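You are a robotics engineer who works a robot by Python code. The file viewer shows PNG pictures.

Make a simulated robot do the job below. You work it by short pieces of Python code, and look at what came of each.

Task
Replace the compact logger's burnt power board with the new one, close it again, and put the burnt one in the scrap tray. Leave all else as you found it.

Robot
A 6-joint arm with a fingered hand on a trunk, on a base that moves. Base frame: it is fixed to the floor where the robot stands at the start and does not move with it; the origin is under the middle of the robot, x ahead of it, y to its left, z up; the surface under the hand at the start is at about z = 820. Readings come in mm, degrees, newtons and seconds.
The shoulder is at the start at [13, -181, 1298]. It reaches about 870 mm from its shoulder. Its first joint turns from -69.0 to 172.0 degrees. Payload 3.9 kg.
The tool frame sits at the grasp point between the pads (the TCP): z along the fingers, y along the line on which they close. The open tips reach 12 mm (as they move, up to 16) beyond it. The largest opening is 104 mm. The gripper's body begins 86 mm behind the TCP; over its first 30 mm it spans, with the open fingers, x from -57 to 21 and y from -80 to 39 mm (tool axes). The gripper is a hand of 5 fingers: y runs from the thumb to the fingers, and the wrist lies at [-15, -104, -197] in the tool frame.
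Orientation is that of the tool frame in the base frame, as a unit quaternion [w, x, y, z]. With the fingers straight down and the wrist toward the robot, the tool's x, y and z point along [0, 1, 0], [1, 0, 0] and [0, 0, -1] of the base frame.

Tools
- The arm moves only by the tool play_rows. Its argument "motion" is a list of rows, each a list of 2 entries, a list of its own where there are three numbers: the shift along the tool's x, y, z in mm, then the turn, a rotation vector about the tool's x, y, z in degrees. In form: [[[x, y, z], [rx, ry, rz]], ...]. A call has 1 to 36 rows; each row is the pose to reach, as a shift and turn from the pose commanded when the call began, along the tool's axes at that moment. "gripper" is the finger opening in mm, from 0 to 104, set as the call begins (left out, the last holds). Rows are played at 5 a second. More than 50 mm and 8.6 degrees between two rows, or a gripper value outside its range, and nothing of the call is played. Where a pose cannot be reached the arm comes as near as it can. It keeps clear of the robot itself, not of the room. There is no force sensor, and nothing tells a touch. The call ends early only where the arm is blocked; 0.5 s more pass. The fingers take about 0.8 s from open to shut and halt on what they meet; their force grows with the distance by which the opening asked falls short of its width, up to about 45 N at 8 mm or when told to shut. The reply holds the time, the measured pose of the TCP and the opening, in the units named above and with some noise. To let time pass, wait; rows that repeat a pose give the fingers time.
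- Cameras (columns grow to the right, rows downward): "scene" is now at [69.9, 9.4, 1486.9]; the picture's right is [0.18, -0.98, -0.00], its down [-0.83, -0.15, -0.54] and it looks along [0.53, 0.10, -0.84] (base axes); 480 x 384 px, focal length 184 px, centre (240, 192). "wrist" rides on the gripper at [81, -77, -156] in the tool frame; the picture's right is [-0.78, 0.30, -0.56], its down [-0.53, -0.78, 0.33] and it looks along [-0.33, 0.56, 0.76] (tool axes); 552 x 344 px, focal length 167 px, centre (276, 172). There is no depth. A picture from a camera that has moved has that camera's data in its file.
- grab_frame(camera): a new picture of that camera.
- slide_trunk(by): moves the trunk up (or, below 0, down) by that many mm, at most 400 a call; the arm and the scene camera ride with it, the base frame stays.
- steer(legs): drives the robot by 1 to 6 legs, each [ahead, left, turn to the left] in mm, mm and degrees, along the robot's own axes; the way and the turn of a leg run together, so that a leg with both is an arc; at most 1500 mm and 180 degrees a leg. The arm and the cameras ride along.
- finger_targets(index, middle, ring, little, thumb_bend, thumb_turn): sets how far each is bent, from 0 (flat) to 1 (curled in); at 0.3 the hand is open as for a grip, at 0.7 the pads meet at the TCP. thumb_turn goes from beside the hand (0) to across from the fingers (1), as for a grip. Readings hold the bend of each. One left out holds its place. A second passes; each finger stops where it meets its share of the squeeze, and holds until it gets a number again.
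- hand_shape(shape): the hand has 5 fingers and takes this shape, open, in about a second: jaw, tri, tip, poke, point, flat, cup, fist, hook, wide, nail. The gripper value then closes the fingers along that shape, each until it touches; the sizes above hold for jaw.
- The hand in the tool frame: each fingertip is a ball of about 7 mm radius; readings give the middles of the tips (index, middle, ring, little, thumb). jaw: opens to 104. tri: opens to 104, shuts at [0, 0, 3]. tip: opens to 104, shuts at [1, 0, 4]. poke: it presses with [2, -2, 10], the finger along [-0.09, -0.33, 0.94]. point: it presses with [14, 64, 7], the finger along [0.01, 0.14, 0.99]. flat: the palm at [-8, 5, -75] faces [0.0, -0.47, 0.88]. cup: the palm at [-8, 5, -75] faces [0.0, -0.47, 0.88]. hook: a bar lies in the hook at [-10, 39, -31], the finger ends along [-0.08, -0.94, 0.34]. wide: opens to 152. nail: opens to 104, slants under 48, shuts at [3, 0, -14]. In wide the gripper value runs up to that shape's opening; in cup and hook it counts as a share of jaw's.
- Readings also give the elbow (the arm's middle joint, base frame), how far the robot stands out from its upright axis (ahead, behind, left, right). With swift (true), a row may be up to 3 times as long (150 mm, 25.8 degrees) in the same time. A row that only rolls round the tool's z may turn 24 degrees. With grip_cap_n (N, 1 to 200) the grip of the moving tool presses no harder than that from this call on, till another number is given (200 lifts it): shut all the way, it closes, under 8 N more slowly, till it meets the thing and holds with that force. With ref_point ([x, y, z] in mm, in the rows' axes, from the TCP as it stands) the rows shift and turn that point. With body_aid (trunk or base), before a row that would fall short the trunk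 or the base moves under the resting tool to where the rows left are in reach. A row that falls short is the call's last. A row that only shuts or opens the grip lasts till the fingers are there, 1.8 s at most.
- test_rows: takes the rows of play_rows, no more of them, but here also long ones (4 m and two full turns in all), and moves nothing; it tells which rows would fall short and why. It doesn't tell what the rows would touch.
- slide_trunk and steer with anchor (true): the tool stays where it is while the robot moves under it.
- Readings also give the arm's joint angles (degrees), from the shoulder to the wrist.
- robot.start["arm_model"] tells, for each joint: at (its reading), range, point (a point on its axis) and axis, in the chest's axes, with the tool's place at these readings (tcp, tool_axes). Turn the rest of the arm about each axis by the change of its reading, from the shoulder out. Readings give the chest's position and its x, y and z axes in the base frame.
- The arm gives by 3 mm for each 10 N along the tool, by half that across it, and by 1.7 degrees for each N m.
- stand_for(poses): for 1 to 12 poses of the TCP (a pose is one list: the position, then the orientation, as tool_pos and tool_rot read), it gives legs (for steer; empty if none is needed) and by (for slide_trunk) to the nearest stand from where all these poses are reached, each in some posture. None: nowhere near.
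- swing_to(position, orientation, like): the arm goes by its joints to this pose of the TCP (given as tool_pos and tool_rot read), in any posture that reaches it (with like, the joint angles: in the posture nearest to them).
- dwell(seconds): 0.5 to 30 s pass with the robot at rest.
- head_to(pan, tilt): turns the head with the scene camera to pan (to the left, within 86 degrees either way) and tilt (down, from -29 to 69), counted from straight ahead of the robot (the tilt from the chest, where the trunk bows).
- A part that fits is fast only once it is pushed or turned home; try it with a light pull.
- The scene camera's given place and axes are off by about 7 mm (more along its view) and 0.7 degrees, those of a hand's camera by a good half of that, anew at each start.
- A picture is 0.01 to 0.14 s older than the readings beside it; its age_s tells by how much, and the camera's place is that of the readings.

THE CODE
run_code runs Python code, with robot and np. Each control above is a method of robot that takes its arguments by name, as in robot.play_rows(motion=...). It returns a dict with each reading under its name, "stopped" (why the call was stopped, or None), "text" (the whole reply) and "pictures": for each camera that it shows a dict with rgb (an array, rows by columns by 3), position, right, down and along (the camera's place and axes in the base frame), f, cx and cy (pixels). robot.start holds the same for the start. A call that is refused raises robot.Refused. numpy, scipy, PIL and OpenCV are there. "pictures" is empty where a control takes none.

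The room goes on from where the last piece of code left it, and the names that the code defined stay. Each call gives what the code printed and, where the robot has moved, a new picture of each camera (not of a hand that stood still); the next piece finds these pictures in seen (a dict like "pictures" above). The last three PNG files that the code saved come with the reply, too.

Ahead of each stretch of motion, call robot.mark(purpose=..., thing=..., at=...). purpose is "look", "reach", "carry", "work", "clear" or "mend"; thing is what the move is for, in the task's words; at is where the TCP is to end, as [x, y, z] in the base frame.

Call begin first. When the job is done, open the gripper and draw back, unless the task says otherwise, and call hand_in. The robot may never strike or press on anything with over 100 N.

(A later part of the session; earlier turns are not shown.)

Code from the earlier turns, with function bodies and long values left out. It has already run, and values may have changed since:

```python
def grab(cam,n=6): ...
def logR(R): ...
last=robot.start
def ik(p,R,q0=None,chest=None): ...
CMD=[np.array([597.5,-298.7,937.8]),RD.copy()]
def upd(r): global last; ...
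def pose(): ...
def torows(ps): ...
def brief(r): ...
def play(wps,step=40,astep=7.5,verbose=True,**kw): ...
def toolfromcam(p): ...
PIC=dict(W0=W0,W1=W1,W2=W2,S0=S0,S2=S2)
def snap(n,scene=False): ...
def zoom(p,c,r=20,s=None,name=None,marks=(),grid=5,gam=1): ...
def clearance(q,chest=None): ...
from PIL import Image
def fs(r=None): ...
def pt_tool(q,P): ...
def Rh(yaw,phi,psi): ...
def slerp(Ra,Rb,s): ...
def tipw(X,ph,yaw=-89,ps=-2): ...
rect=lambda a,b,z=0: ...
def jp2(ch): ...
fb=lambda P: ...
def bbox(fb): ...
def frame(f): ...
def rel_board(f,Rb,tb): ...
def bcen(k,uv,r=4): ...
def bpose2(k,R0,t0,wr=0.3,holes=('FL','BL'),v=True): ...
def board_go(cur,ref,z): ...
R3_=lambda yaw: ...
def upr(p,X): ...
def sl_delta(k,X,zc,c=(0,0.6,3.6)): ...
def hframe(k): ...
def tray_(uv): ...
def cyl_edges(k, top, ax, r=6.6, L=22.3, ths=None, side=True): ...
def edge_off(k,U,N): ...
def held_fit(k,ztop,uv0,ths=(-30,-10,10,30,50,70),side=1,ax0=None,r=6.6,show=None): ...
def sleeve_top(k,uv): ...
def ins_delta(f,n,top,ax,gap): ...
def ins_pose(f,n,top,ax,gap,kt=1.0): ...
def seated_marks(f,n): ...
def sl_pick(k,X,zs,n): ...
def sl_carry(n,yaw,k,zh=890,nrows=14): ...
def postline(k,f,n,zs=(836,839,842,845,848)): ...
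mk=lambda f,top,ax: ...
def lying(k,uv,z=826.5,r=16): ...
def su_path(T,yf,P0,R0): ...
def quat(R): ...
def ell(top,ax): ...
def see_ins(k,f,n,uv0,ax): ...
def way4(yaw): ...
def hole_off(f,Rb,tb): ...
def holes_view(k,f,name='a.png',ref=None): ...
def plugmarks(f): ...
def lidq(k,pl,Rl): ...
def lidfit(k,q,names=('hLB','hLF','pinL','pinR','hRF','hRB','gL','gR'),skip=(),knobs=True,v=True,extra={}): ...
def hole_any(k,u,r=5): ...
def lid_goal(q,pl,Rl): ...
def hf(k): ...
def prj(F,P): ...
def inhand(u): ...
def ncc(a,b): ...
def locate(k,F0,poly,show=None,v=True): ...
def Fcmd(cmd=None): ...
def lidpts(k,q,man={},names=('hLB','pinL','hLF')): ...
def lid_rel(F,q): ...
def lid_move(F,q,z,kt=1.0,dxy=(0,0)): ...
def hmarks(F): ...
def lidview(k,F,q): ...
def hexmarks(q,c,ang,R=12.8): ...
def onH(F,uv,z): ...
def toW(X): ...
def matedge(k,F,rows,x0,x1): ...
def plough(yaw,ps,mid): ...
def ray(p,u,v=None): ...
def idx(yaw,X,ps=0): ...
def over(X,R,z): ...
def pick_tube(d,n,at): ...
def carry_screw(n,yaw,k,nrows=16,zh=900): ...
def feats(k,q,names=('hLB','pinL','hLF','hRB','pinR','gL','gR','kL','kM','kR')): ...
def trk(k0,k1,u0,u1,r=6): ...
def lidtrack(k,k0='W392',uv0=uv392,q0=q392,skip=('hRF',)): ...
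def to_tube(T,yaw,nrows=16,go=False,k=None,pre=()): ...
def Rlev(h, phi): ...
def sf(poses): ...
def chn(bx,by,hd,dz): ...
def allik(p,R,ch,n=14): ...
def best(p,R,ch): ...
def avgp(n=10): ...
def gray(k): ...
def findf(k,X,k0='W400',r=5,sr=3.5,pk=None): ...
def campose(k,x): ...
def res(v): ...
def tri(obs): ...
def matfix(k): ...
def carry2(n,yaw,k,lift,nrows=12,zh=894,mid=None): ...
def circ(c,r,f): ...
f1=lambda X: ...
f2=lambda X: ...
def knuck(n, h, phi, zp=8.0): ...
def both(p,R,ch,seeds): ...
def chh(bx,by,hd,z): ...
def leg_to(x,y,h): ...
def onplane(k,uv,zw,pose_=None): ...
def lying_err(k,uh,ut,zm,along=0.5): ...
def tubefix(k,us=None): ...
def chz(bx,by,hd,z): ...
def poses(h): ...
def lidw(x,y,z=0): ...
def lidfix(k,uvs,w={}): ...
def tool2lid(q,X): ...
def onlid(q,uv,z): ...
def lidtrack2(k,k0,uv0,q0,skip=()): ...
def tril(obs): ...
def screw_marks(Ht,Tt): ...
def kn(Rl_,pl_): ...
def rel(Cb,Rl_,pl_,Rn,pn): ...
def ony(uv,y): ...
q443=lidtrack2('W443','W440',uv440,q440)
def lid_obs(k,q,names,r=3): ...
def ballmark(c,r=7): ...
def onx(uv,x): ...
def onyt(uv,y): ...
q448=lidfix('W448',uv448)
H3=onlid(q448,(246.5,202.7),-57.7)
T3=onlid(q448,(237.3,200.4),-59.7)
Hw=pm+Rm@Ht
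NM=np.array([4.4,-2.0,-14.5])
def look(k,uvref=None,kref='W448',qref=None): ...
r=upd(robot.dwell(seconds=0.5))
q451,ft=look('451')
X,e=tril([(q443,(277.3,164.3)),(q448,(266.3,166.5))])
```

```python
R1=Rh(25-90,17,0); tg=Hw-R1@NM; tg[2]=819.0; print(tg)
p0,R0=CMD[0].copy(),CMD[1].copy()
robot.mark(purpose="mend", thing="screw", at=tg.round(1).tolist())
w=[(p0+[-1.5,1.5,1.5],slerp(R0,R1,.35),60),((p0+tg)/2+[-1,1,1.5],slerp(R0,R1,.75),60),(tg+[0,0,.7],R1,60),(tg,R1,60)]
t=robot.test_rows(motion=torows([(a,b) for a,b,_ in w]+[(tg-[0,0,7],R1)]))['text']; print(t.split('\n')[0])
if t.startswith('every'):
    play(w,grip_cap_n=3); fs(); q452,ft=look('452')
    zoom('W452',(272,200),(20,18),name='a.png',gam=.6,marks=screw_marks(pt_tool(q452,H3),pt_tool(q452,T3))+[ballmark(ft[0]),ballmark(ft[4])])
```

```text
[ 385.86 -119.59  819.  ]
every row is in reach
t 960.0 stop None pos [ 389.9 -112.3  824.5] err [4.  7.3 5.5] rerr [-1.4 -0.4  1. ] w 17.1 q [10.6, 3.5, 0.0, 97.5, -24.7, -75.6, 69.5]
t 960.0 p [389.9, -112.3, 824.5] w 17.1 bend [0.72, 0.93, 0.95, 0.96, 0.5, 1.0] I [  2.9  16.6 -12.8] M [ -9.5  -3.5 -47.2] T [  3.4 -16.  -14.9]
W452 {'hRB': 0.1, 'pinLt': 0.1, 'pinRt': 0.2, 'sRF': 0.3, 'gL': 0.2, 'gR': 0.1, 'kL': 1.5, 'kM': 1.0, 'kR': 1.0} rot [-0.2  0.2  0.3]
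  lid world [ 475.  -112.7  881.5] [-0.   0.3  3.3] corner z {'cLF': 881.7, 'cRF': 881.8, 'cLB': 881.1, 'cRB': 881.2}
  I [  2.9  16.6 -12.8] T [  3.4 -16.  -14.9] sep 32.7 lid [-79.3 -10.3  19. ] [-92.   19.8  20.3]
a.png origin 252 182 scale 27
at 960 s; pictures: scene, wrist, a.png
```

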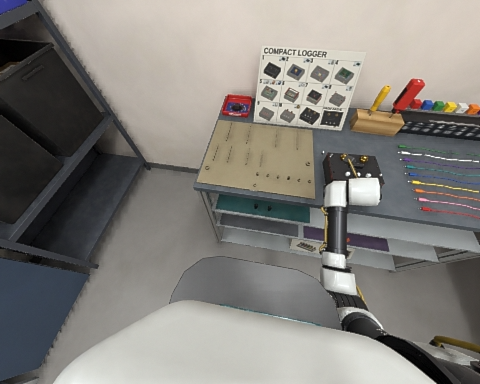

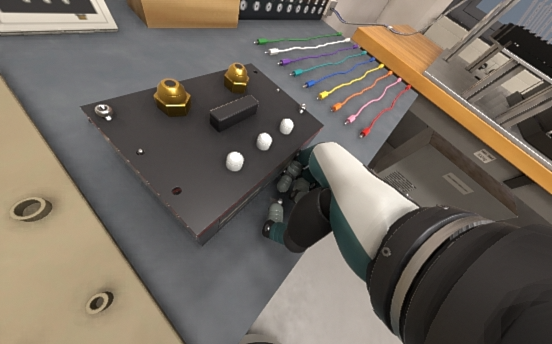

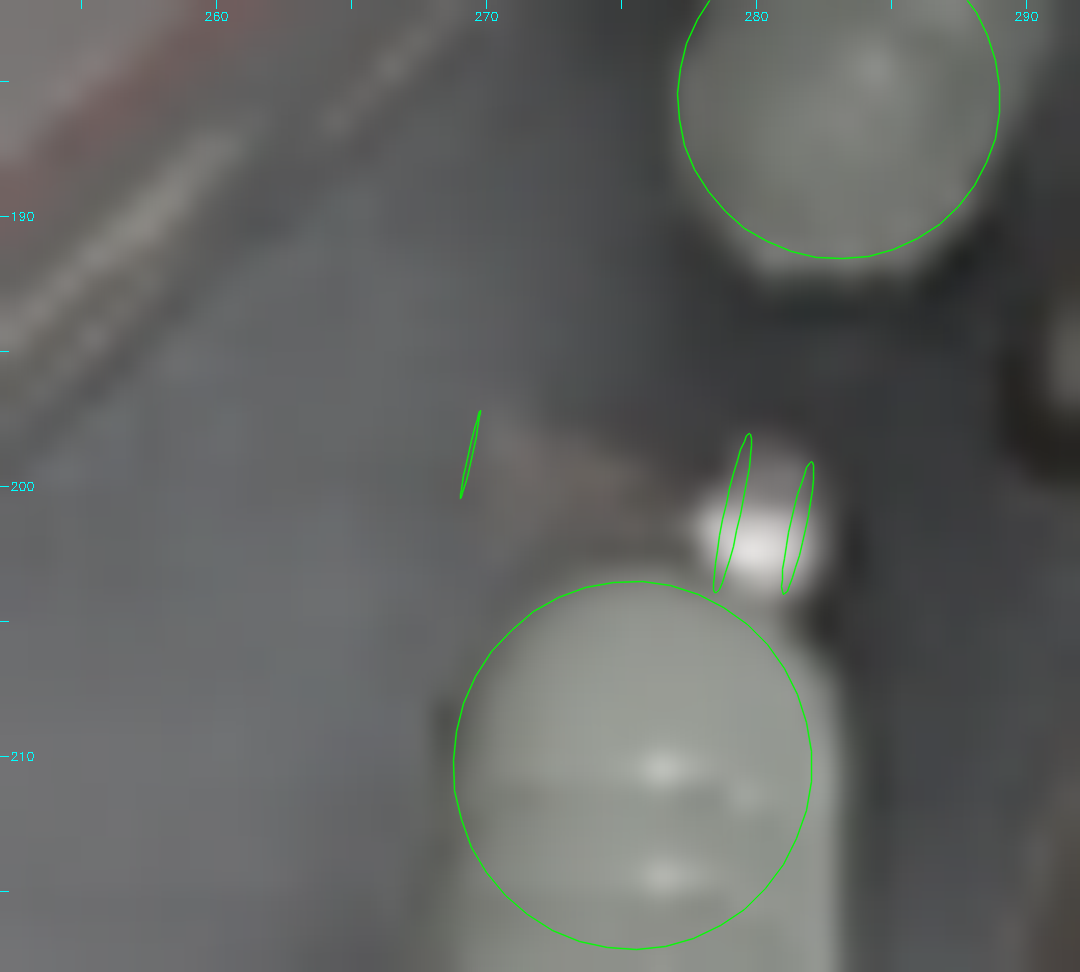

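```python
qn=np.array(last['joint angles'],float); print(qn,last['elbow'],last['chest position'],last['chest axes'])
ch=(np.array(last['chest position'],float),np.array(last['chest axes'],float).T)
q,e=ik(CMD[0],CMD[1],qn.copy(),ch); print(q.round(1),e,clearance(q,ch))
pm,Rm=pose(); q,e=ik(pm,Rm,qn.copy(),ch); print(q.round(1),e,clearance(q,ch))
PIC['S452']=grab('scene'); zoom('S452',(350,280),(110,100),name='a.png',gam=.7)
```

```text
[ 10.6   3.5   0.   97.5 -24.7 -75.6  69.5] [-15.9, 6.1, 922.9] [-130.4, 209.1, 1245.9] [[0.9995, -0.0015, -0.0326], [0.0015, 1.0, -0.0011], [0.0326, 0.001, 0.9995]]
[  9.8   5.4   0.   97.3 -22.  -75.9  71.1] 2.979225826753404e-13 (35, 'logger', 13)
[ 10.3   3.7   0.   97.3 -24.4 -75.4  69.7] 3.3018069309398583e-12 (36, 'logger', 13)
a.png origin 240 180 scale 5
at 960 s; pictures: a.png
```

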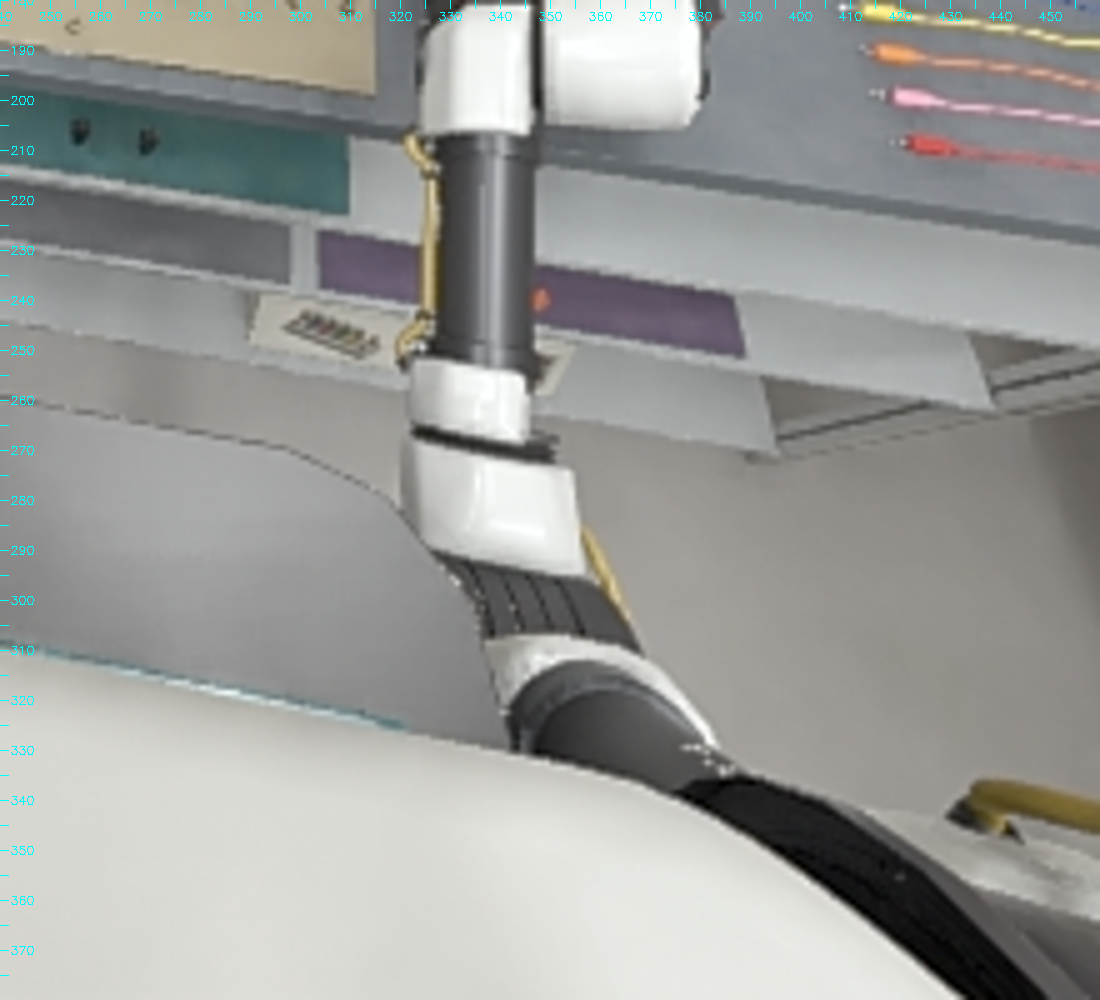

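```python
def cmdpose():
    # recover the robot's commanded pose from test_rows' fingertip report
    import re
    ft=np.array(last['fingertips'],float); A=[];B=[]
    rng=np.random.default_rng(0)
    for i in range(14):
        d=rng.uniform(-25,25,3)*[1,1,0]-[0,0,rng.uniform(0,60)]
        t=robot.test_rows(motion=[[d.tolist(),[0,0,0]]])['text']
        m=re.search(r'\(base frame\): (\[\[.*\]\])',t)
        if m: A.append(ft+d); B.append(np.array(eval(m.group(1))))
    A=np.vstack(A);B=np.vstack(B); ca,cb=A.mean(0),B.mean(0); u,s,vt=np.linalg.svd((B-cb).T@(A-ca)); R=u@np.diag([1,1,np.linalg.det(u@vt)])@vt
    return cb-R@ca,R
pc,Rc=cmdpose(); print(pc,CMD[0],logR(Rc@CMD[1].T),pose()[0],logR(pose()[1]@CMD[1].T))
```

```text
[ 386.09 -118.99  819.5 ] [ 385.86 -119.59  819.  ] [-0.02 -0.07  0.14] [ 389.9 -112.3  824.5] [-1.36 -0.41  0.95]
at 960 s; pictures: scene, wrist
```

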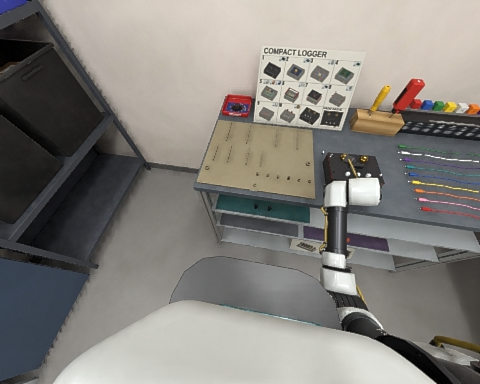

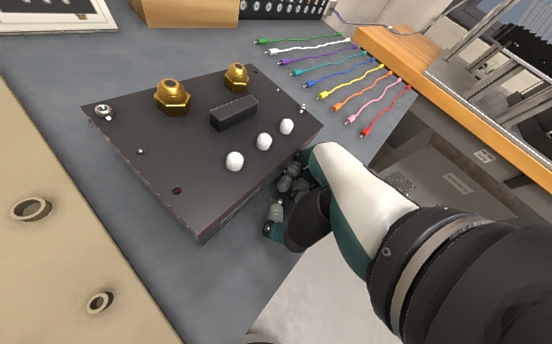

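```python
print(last['text'][:1500]); print({k:v for k,v in last.items() if k not in('text','pictures')})
for k in ('S442','S450','S452'): print(k,np.round(PIC[k]['position'],1),np.round(PIC[k]['along'],4))
print([k for k in PIC if k[0]=='S'][-8:])
zoom('W452',(310,180),(70,55),name='a.png',gam=.55)
Image.fromarray(PIC['W452']['rgb']).resize((1380,860),Image.BICUBIC).save('b.png')
```

```text
clock: 960.0
tool_pos: [389.9, -112.3, 824.5]
tool_rot: [-0.021, 0.964, 0.224, 0.145]
width: 17.1
shape: nail
bend: [0.72, 0.93, 0.95, 0.96, 0.5, 1.0]
fingertips: [[2.9, 16.6, -12.8], [-9.5, -3.5, -47.2], [-24.7, -7.2, -56.1], [-36.8, -8.1, -62.1], [3.4, -16.0, -14.9]]
joint angles: [10.6, 3.5, 0.0, 97.5, -24.7, -75.6, 69.5]
elbow: [-15.9, 6.1, 922.9]
joints allow a turn about the tool's z of: [70.0, -190.0]
trunk travel left (down, up): [-349.0, 108.0]
robot x, y, heading: [-109.9, 206.6, 0.1]
stands out: [528.0, 291.0, 292.0, 380.0]
chest position: [-130.4, 209.1, 1245.9]
chest axes: [[0.9995, -0.0015, -0.0326], [0.0015, 1.0, -0.0011], [0.0326, 0.001, 0.9995]]
head pan, tilt: [10.1, 56.9]
{'stopped': None, 'clock': 960.0, 'tool_pos': [389.9, -112.3, 824.5], 'tool_rot': [-0.021, 0.964, 0.224, 0.145], 'width': 17.1, 'shape': 'nail', 'bend': [0.72, 0.93, 0.95, 0.96, 0.5, 1.0], 'fingertips': [[2.9, 16.6, -12.8], [-9.5, -3.5, -47.2], [-24.7, -7.2, -56.1], [-36.8, -8.1, -62.1], [3.4, -16.0, -14.9]], 'joint angles': [10.6, 3.5, 0.0, 97.5, -24.7, -75.6, 69.5], 'elbow': [-15.9, 6.1, 922.9], "joints allow a turn about the tool's z of": [70.0, -190.0], 'trunk travel left (down, up)': [-349.0, 108.0], 'robot x, y, heading': [-109.9, 206.6, 0.1], 'stands out': [528.0, 291.0, 292.0, 380.0], 'chest position': [-130.4, 209.1, 1245.9], 'chest axes': [[0.9995, -0.0015, -0.0326], [0.0015, 1.0, -0.0011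], [0.0326, 0.001, 0.9995]], 'head pan, tilt': [10.1, 56.9]}
S442 [ -33.3  217.6 1433.2] [ 0.51  0.1  -0.85]
S450 [ -33.7  220.7 1433.2] [ 0.51  0.1  -0.85]
S452 [ -32.4  223.  1433.2] [ 0.51  0.09 -0.85]
['S432', 'S433', 'S439', 'S440', 'S441', 'S442', 'S450', 'S452']
a.png origin 240 125 scale 9
at 960 s; pictures: a.png, b.png
```

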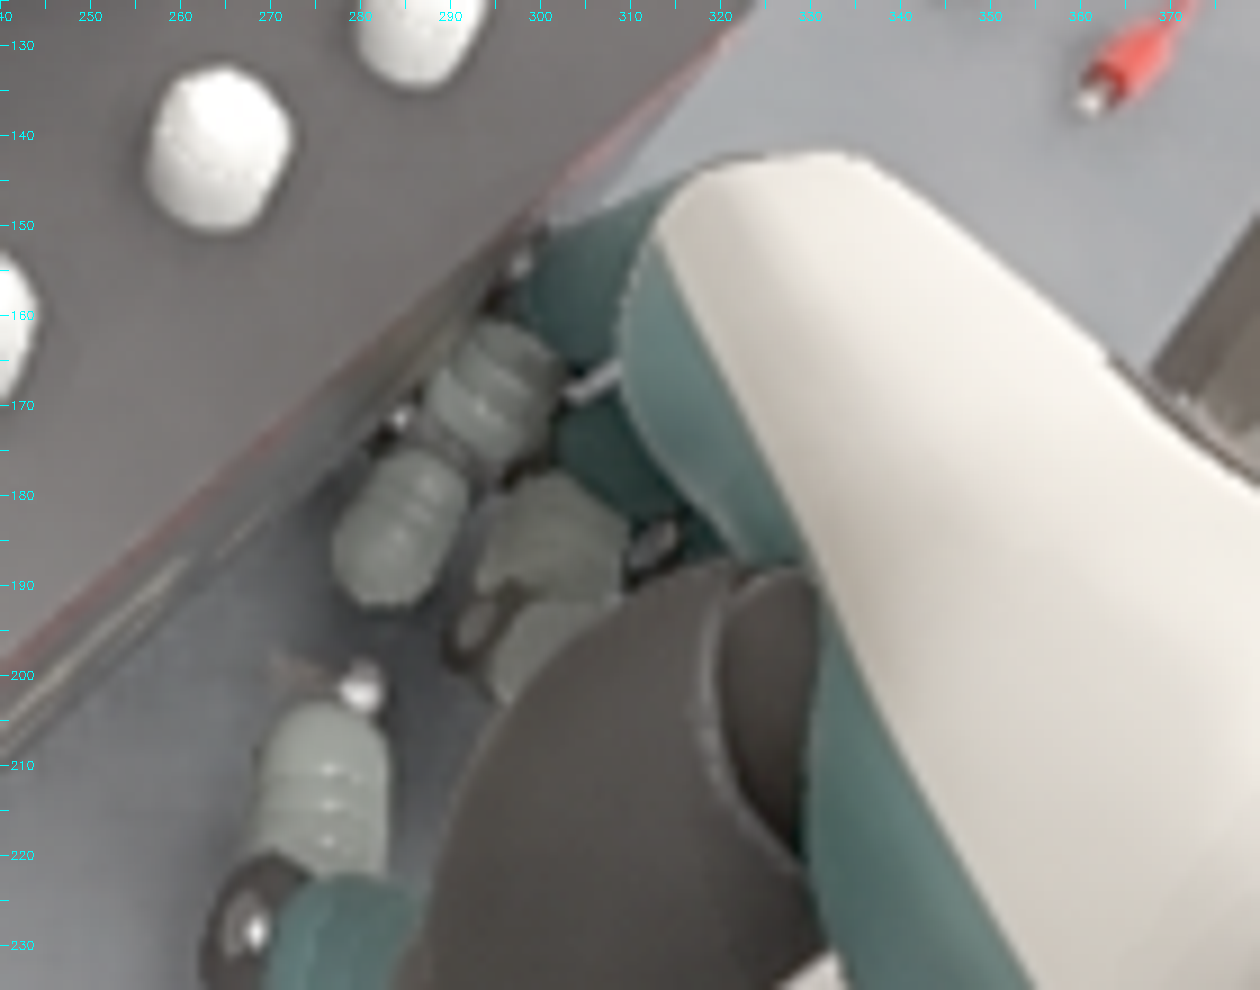

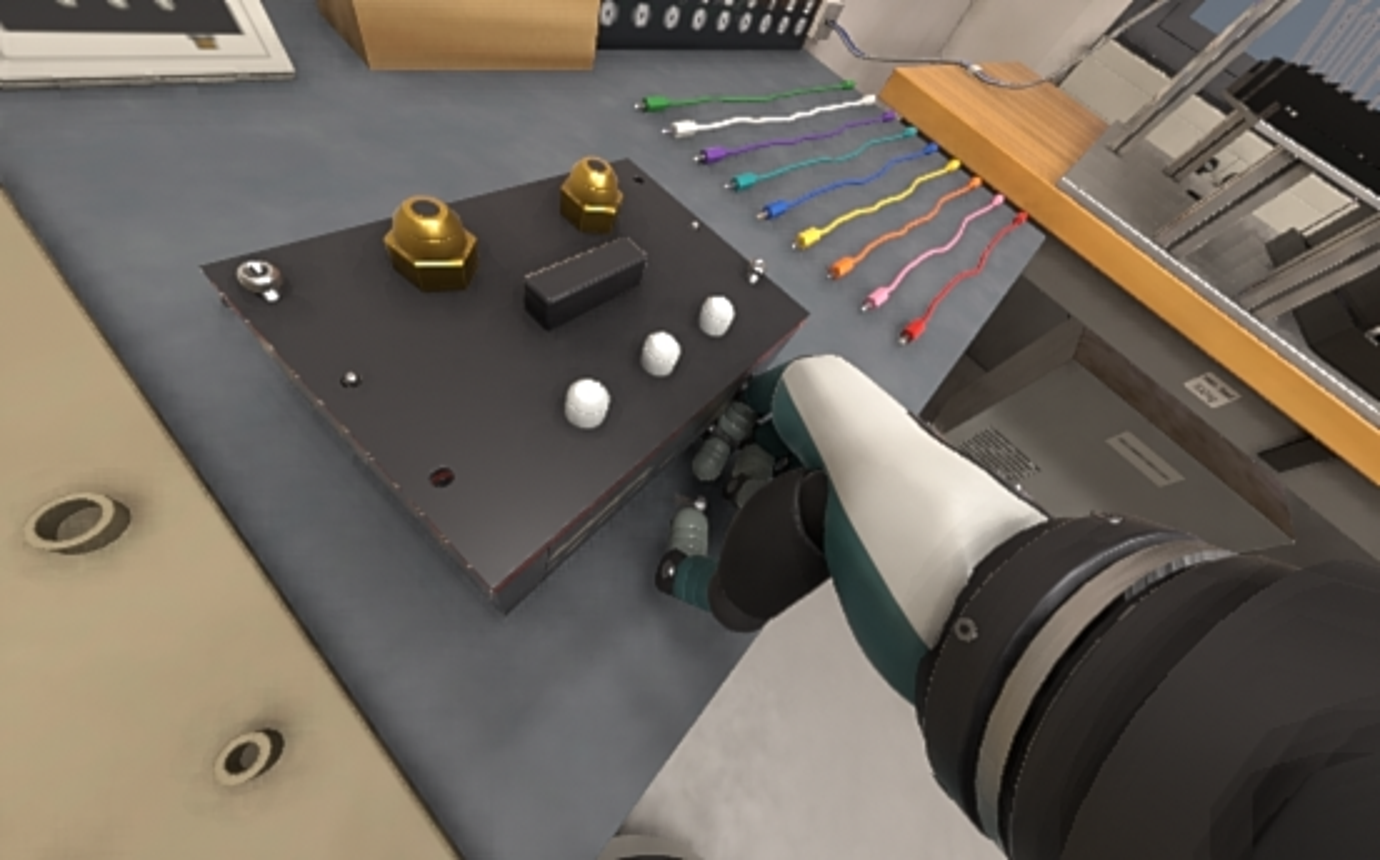

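```python
R1=Rh(13-90,21,0); tg=Hw-R1@NM; tg[2]=820.0; print(tg)
p0,R0=CMD[0].copy(),CMD[1].copy()
robot.mark(purpose="mend", thing="screw", at=tg.round(1).tolist())
w=[(p0+[1,5,6],R0,60),(p0+[-1,6,10],slerp(R0,R1,.3),60),(tg+[-1,3,9],slerp(R0,R1,.75),60),(tg+[0,.5,6],R1,60),(tg+[0,0,2],R1,60),(tg,R1,60)]
t=robot.test_rows(motion=torows([(a,b) for a,b,_ in w]+[(tg-[0,0,7],R1)]))['text']; print(t.split('\n')[0])
if t.startswith('every'):
    play(w); fs(); q453,ft=look('453'); print(last['chest position'])
    zoom('W453',(272,200),(20,18),name='a.png',gam=.6,marks=screw_marks(pt_tool(q453,H3),pt_tool(q453,T3))+[ballmark(ft[0]),ballmark(ft[4])])
```

```text
[ 386.49 -119.49  820.  ]
every row is in reach
t 961.5 stop None pos [ 387.  -119.5  820.6] err [ 0.5 -0.   0.6] rerr [0.1 0.2 0.2] w 17.5 q [10.9, 1.6, 0.0, 95.3, -30.7, -77.6, 83.3]
t 961.5 p [387.0, -119.5, 820.6] w 17.5 bend [0.73, 0.93, 0.95, 0.96, 0.5, 1.0] I [  3.6  16.5 -14.2] M [ -8.8  -4.2 -48. ] T [  3.4 -16.  -14.9]
W453 {'hRB': 0.0, 'pinLt': 0.1, 'pinRt': 0.1, 'kL': 1.6, 'kM': 0.9, 'kR': 0.6} rot [-0.6  0.1  0.3]
  lid world [ 474.4 -114.2  881.5] [-0.1  0.6  3.2] corner z {'cLF': 882.1, 'cRF': 882.3, 'cLB': 880.7, 'cRB': 880.9}
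  I [  3.6  16.5 -14.2] T [  3.4 -16.  -14.9] sep 32.5 lid [-85.7 -17.6  15. ] [-91.7  14.3  15.6]
[-131.1, 205.2, 1245.3]
a.png origin 252 182 scale 27
at 962 s; pictures: scene, wrist, a.png
```

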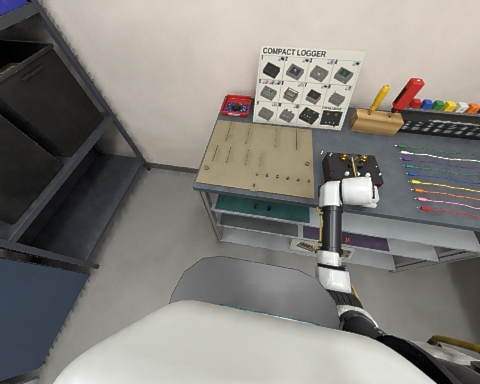

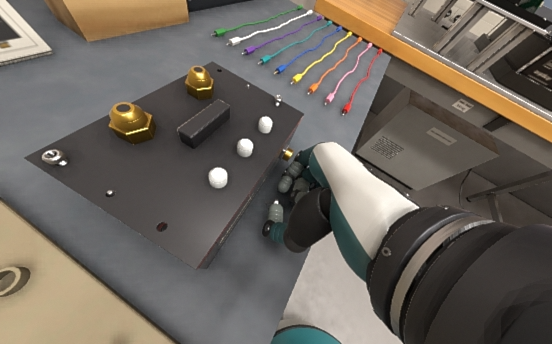

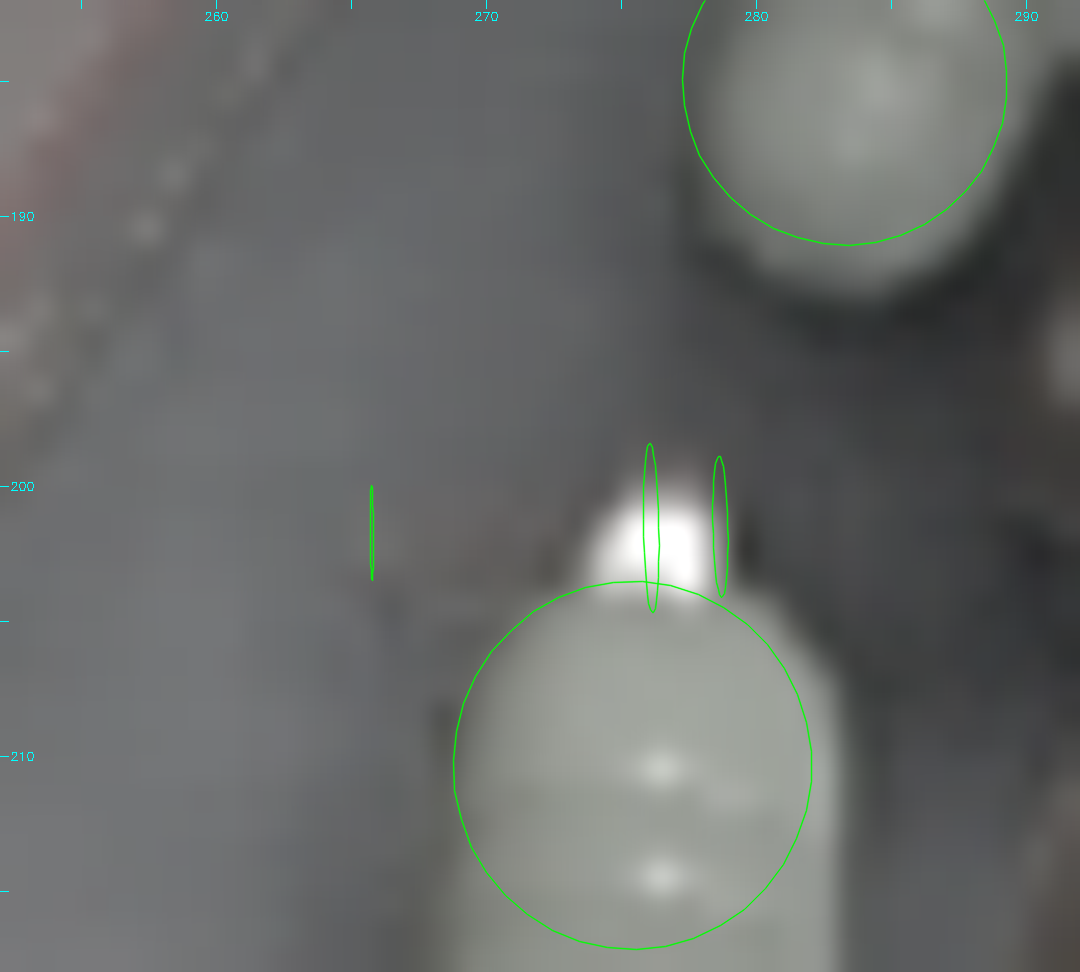

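```python
Hs=onlid(q453,(276.3,201.7),-56.2); Ht=pt_tool(q453,Hs); print(Hs,Ht)
p0,R0=CMD[0].copy(),CMD[1].copy()
want=np.array([3.9,-1.2,-9.3]); d=R0@(Ht-want); print(d)
d[2]=-5.3
tg=p0+d
robot.mark(purpose="reach", thing="screw", at=tg.round(1).tolist())
play([(p0+d*np.array([s,s,sz]),R0,60) for s,sz in ((.7,.45),(1,.85),(1,1))]); fs(); q454,ft=look('454')
zoom('W454',(272,200),(20,18),name='a.png',gam=.6,marks=screw_marks(pt_tool(q454,H3),pt_tool(q454,T3))+[ballmark(ft[0]),ballmark(ft[4])])
```

```text
[-88.46   0.65 -56.2 ] [ 0.52 -1.99 -5.16]
[-1.81  0.39 -5.07]
t 962.5 stop None pos [ 386.3 -119.2  814.2] err [ 1.6 -0.1 -0.5] rerr [0.1 0.2 0.2] w 17.2 q [10.3, 1.4, 0.0, 95.0, -30.9, -76.8, 83.8]
t 962.5 p [386.3, -119.2, 814.2] w 17.2 bend [0.73, 0.93, 0.95, 0.96, 0.5, 1.0] I [  3.6  16.5 -14.2] M [ -8.8  -4.2 -48. ] T [  3.4 -16.  -14.9]
W454 {'hRB': 0.2, 'pinLt': 0.1, 'pinRt': 0.2, 'kL': 1.9, 'kR': 1.1} rot [-0.6 -0.1  0.3]
  lid world [ 475.5 -112.9  882. ] [-0.3  0.6  3.1] corner z {'cLF': 882.2, 'cRF': 883.0, 'cLB': 880.9, 'cRB': 881.7}
  I [  3.6  16.5 -14.2] T [  3.4 -16.  -14.9] sep 32.5 lid [-88.3 -16.6   9.6] [-94.4  15.3  10.3]
a.png origin 252 182 scale 27
at 963 s; pictures: scene, wrist, a.png
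```

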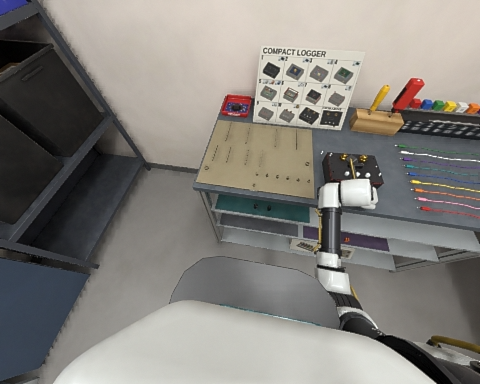

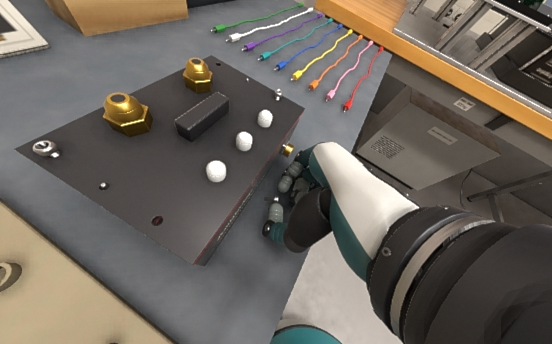

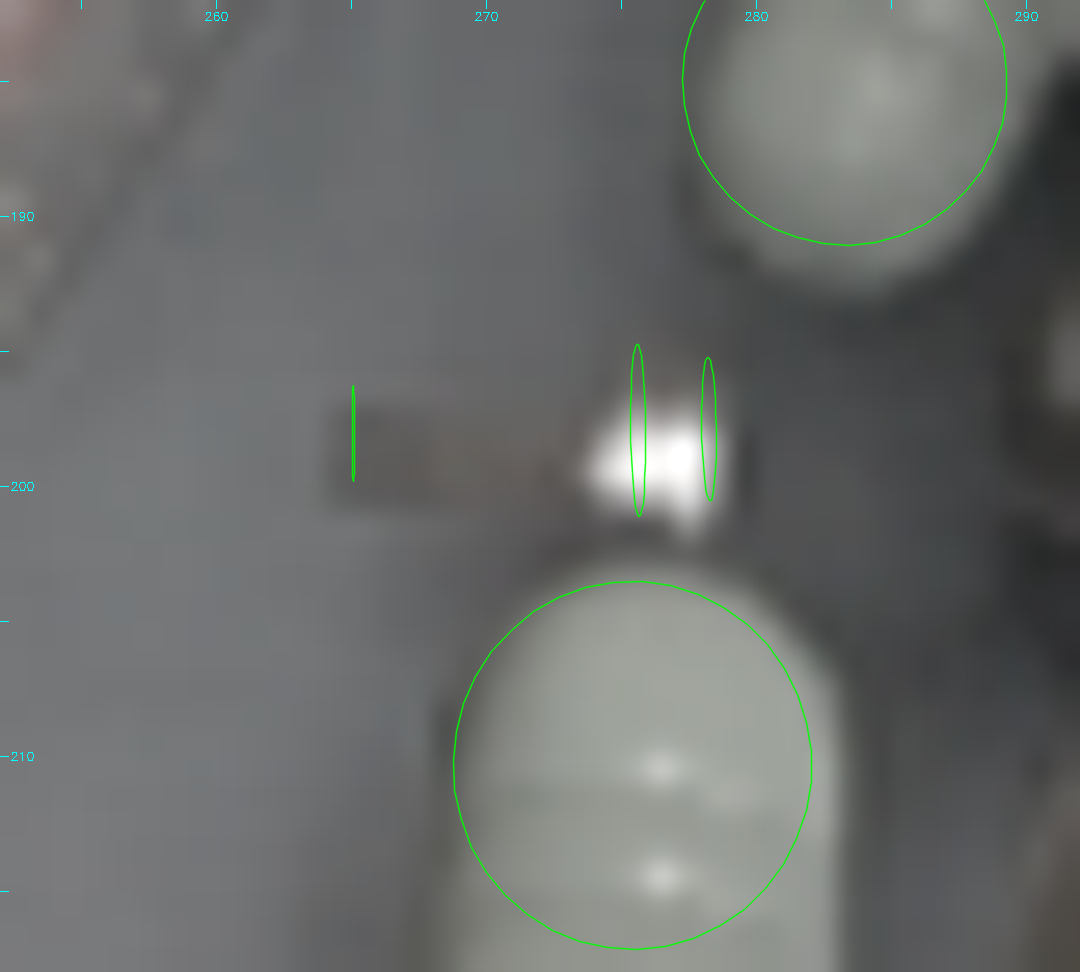

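```python
p0,R0=CMD[0].copy(),CMD[1].copy()
robot.mark(purpose="reach", thing="screw", at=(p0-[0,0,.4]).round(1).tolist())
play([(p0-[0,0,.4],R0,60)]*4,gripper=5,grip_cap_n=3); fs(); q455,ft=look('455')
zoom('W455',(272,200),(20,18),name='a.png',gam=.6,marks=screw_marks(pt_tool(q455,H3),pt_tool(q455,T3))+[ballmark(ft[0]),ballmark(ft[4])])
```

```text
t 964.5 stop None pos [ 386.2 -119.3  814.7] err [ 1.5 -0.2  0.4] rerr [0.1 0.2 0.2] w 4.6 q [10.3, 1.5, 0.0, 95.1, -30.9, -76.8, 83.7]
t 964.5 p [386.2, -119.3, 814.7] w 4.6 bend [0.75, 0.96, 0.98, 0.99, 0.5, 1.0] I [  4.4   8.1 -14.5] M [ -8.1  -4.1 -50.9] T [  3.2 -12.  -15. ]
W455 {'hRB': 0.2, 'pinLt': 0.1, 'pinRt': 0.2, 'kR': 1.1} rot [-0.5  0.   0.3]
  lid world [ 475.4 -112.9  882. ] [-0.2  0.5  3.2] corner z {'cLF': 882.3, 'cRF': 882.8, 'cLB': 881.1, 'cRB': 881.6}
  I [  4.4   8.1 -14.5] T [  3.2 -12.  -15. ] sep 20.1 lid [-89.2  -8.4  10.8] [-94.   11.2  10.9]
a.png origin 252 182 scale 27
at 964 s; pictures: scene, wrist, a.png
```

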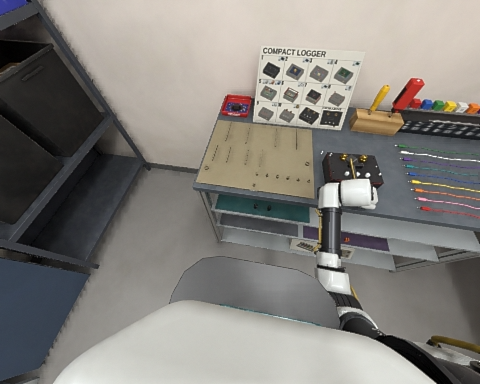

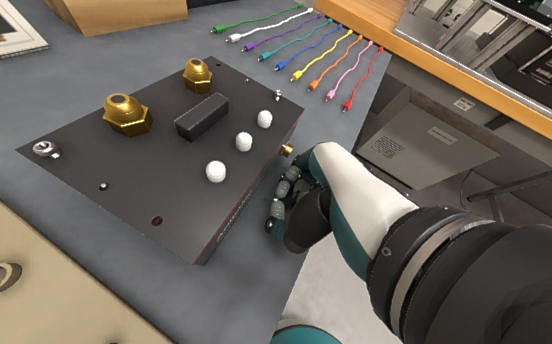

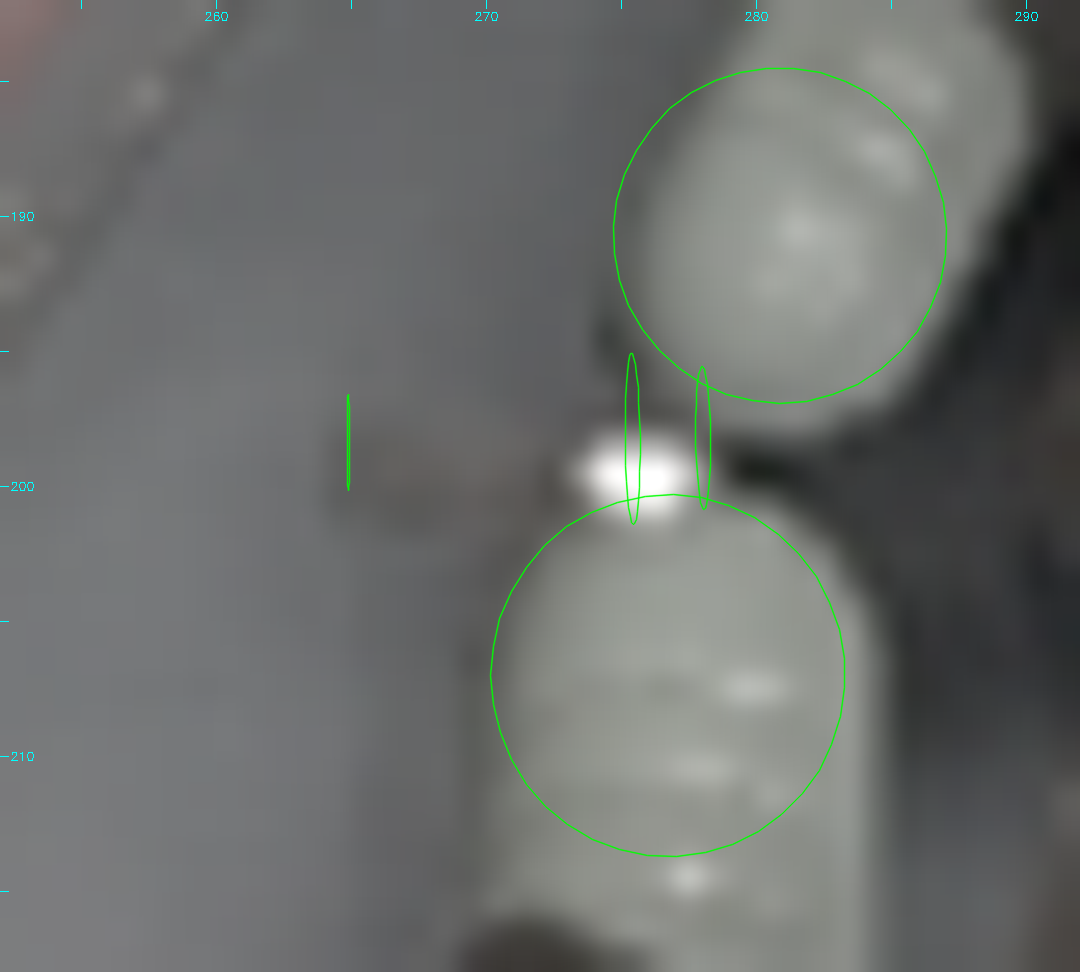

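```python
p0,R0=CMD[0].copy(),CMD[1].copy()
robot.mark(purpose="carry", thing="screw", at=(p0+[0,0,7]).round(1).tolist())
play([(p0+[0,0,z],R0,60) for z in (1.5,3.5,5.5,7)]); fs(); q456,ft=look('456')
zoom('W456',(272,200),(20,18),name='a.png',gam=.6,marks=screw_marks(pt_tool(q456,H3),pt_tool(q456,T3))+[ballmark(ft[0]),ballmark(ft[4])])
```

```text
t 965.7 stop None pos [ 384.2 -118.3  821.9] err [-0.5  0.8  0.6] rerr [0.1 0.2 0.2] w 4.1 q [10.6, 1.5, 0.0, 96.1, -30.8, -77.9, 83.1]
t 965.7 p [384.2, -118.3, 821.9] w 4.1 bend [0.75, 0.94, 0.96, 0.98, 0.5, 1.0] I [  3.5   7.7 -13.3] M [ -8.7  -4.2 -48.9] T [  3.2 -12.  -15. ]
W456 {'hRB': 0.0, 'pinLt': 0.1, 'pinRt': 0.2, 'kL': 1.6, 'kM': 1.0, 'kR': 0.6} rot [-0.6  0.2  0.3]
  lid world [ 475.  -113.9  880.4] [-0.   0.6  3.2] corner z {'cLF': 881.0, 'cRF': 881.1, 'cLB': 879.7, 'cRB': 879.8}
  I [  3.5   7.7 -13.3] T [  3.2 -12.  -15. ] sep 19.8 lid [-90.   -8.3  15.3] [-94.2  11.   16.8]
a.png origin 252 182 scale 27
at 966 s; pictures: scene, wrist, a.png
```

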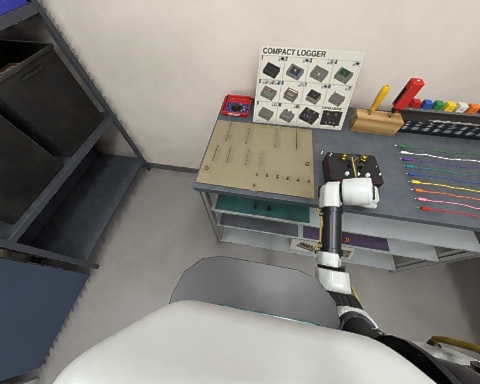

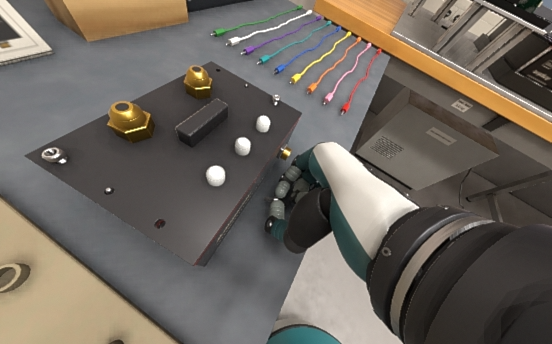

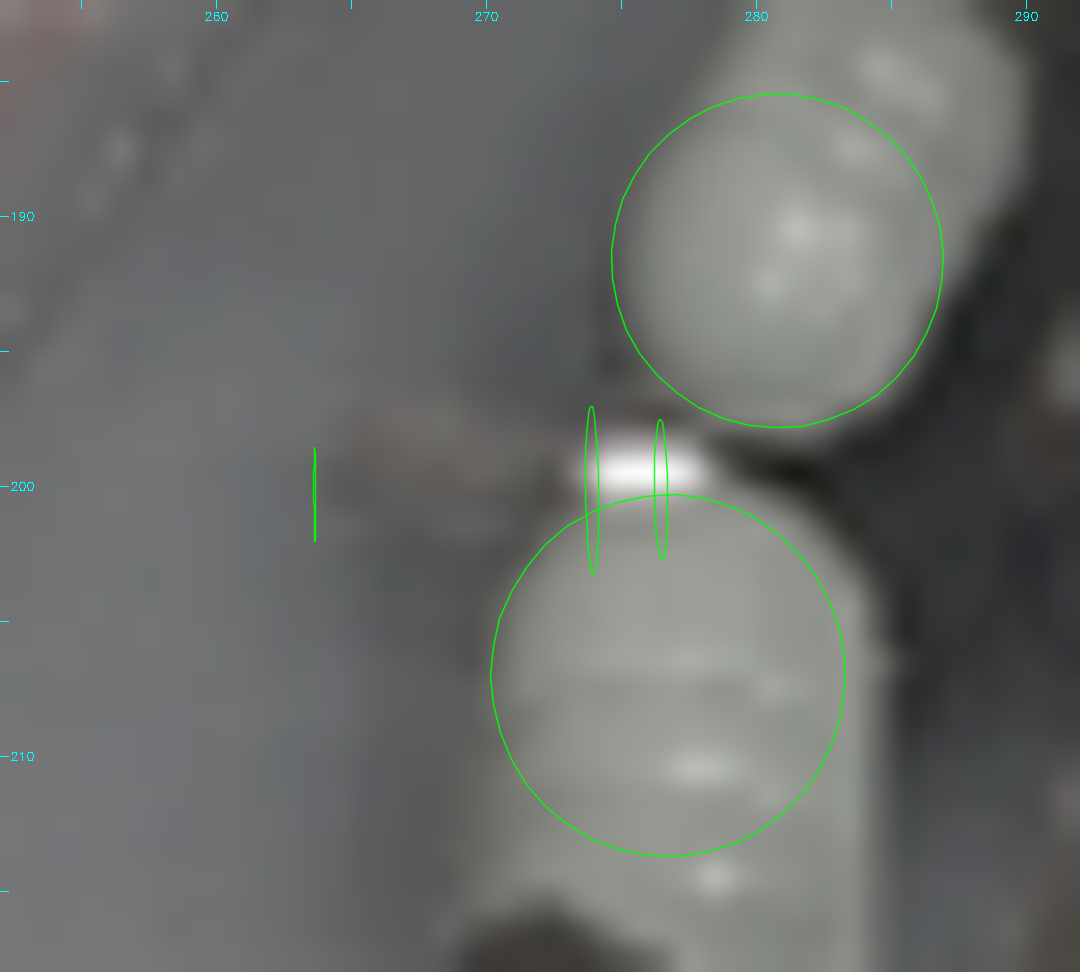

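```python
p0,R0=CMD[0].copy(),CMD[1].copy()
HP=np.array([3.9,-2,-9.0])
R1=Rh(13-90,13,0); tg=p0+R0@HP-R1@HP+[-2,1,11]
robot.mark(purpose="carry", thing="screw", at=tg.round(1).tolist())
play([(p0+(tg-p0)*s,slerp(R0,R1,s*s),60) for s in (.15,.35,.55,.75,.9,1)]); fs(); q457,ft=look('457')
zoom('W457',(272,200),(20,18),name='a.png',gam=.6,marks=screw_marks(pt_tool(q457,H3),pt_tool(q457,T3))+[ballmark(ft[0]),ballmark(ft[4])])
```

```text
t 967.6 stop None pos [ 382.7 -117.8  834.2] err [1.3 0.6 1.7] rerr [-0.2 -0.1 -0.1] w 4.1 q [15.3, 0.2, 0.0, 93.8, -33.3, -86.2, 77.3]
t 967.6 p [382.7, -117.8, 834.2] w 4.1 bend [0.75, 0.94, 0.96, 0.98, 0.5, 1.0] I [  3.5   7.7 -13.3] M [ -8.7  -4.2 -48.9] T [  3.2 -12.  -15. ]
W457 {'hRB': 0.2, 'pinLt': 0.1, 'pinRt': 0.4, 'kL': 0.2, 'kM': 0.5, 'kR': 0.4} rot [-0.3  0.2  0.4]
  lid world [ 475.5 -114.7  882.5] [0.1 0.3 3.3] corner z {'cLF': 883.0, 'cRF': 882.7, 'cLB': 882.3, 'cRB': 882.1}
  I [  3.5   7.7 -13.3] T [  3.2 -12.  -15. ] sep 19.8 lid [-90.4  -6.7  27.4] [-94.4  12.6  28.8]
a.png origin 252 182 scale 27
at 968 s; pictures: scene, wrist, a.png
```

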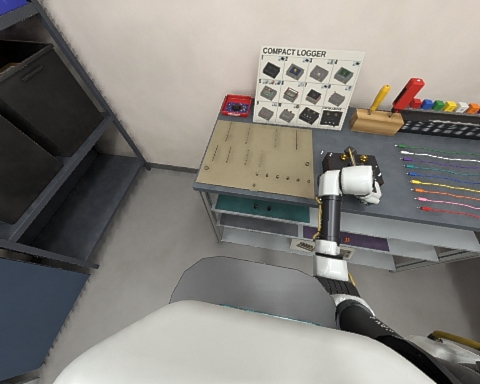

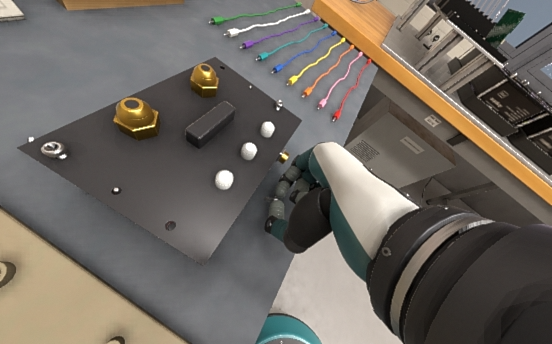

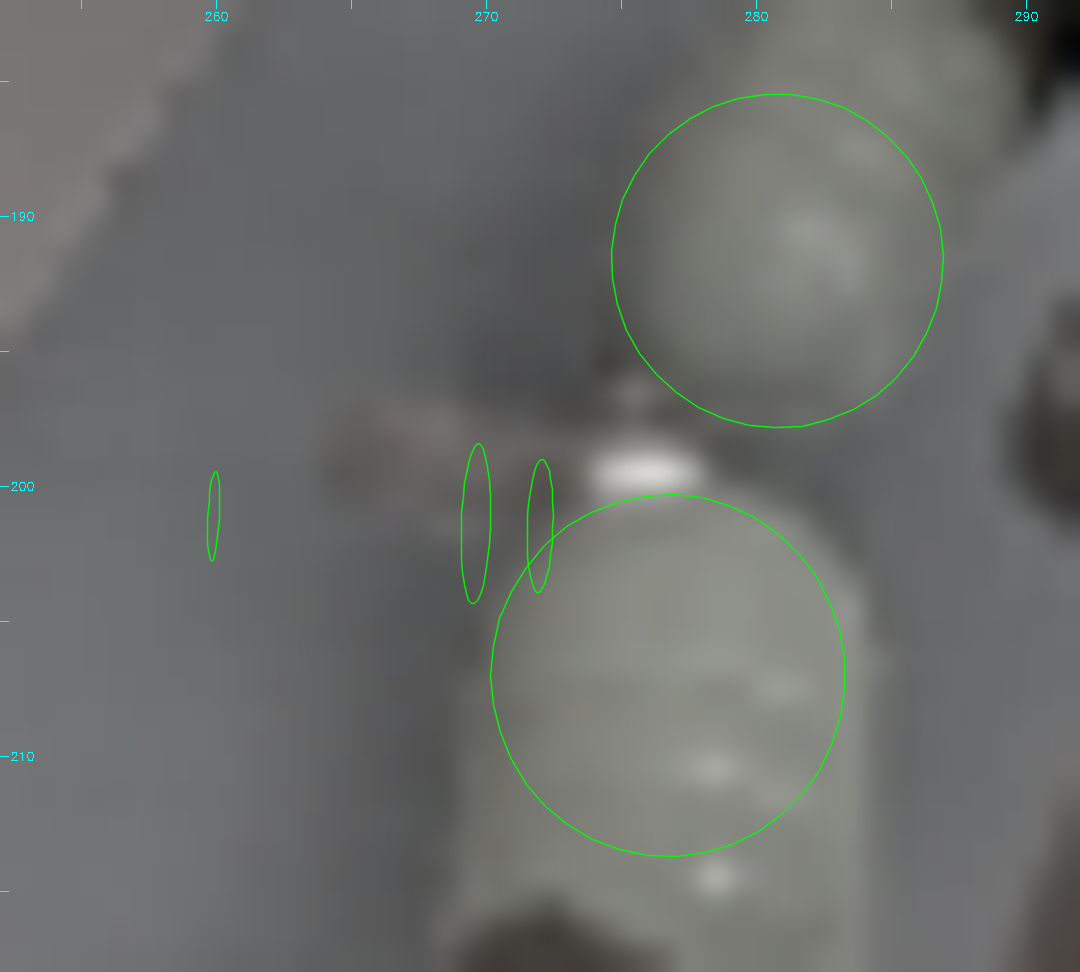

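```python
r=upd(robot.dwell(seconds=4)); fs(); snap('458')
ims=[zoom(k,(272,199),(12,8),s=26,gam=.55) for k in ('W455','W456','W457','W458')]
Image.fromarray(np.vstack([np.hstack(ims[:2]),np.hstack(ims[2:])])).save('a.png')
```

```text
t 971.6 p [382.3, -117.9, 834.2] w 4.1 bend [0.75, 0.94, 0.96, 0.98, 0.5, 1.0] I [  3.5   7.7 -13.3] M [ -8.7  -4.2 -48.9] T [  3.2 -12.  -15. ]
at 972 s; pictures: scene, wrist, a.png
```

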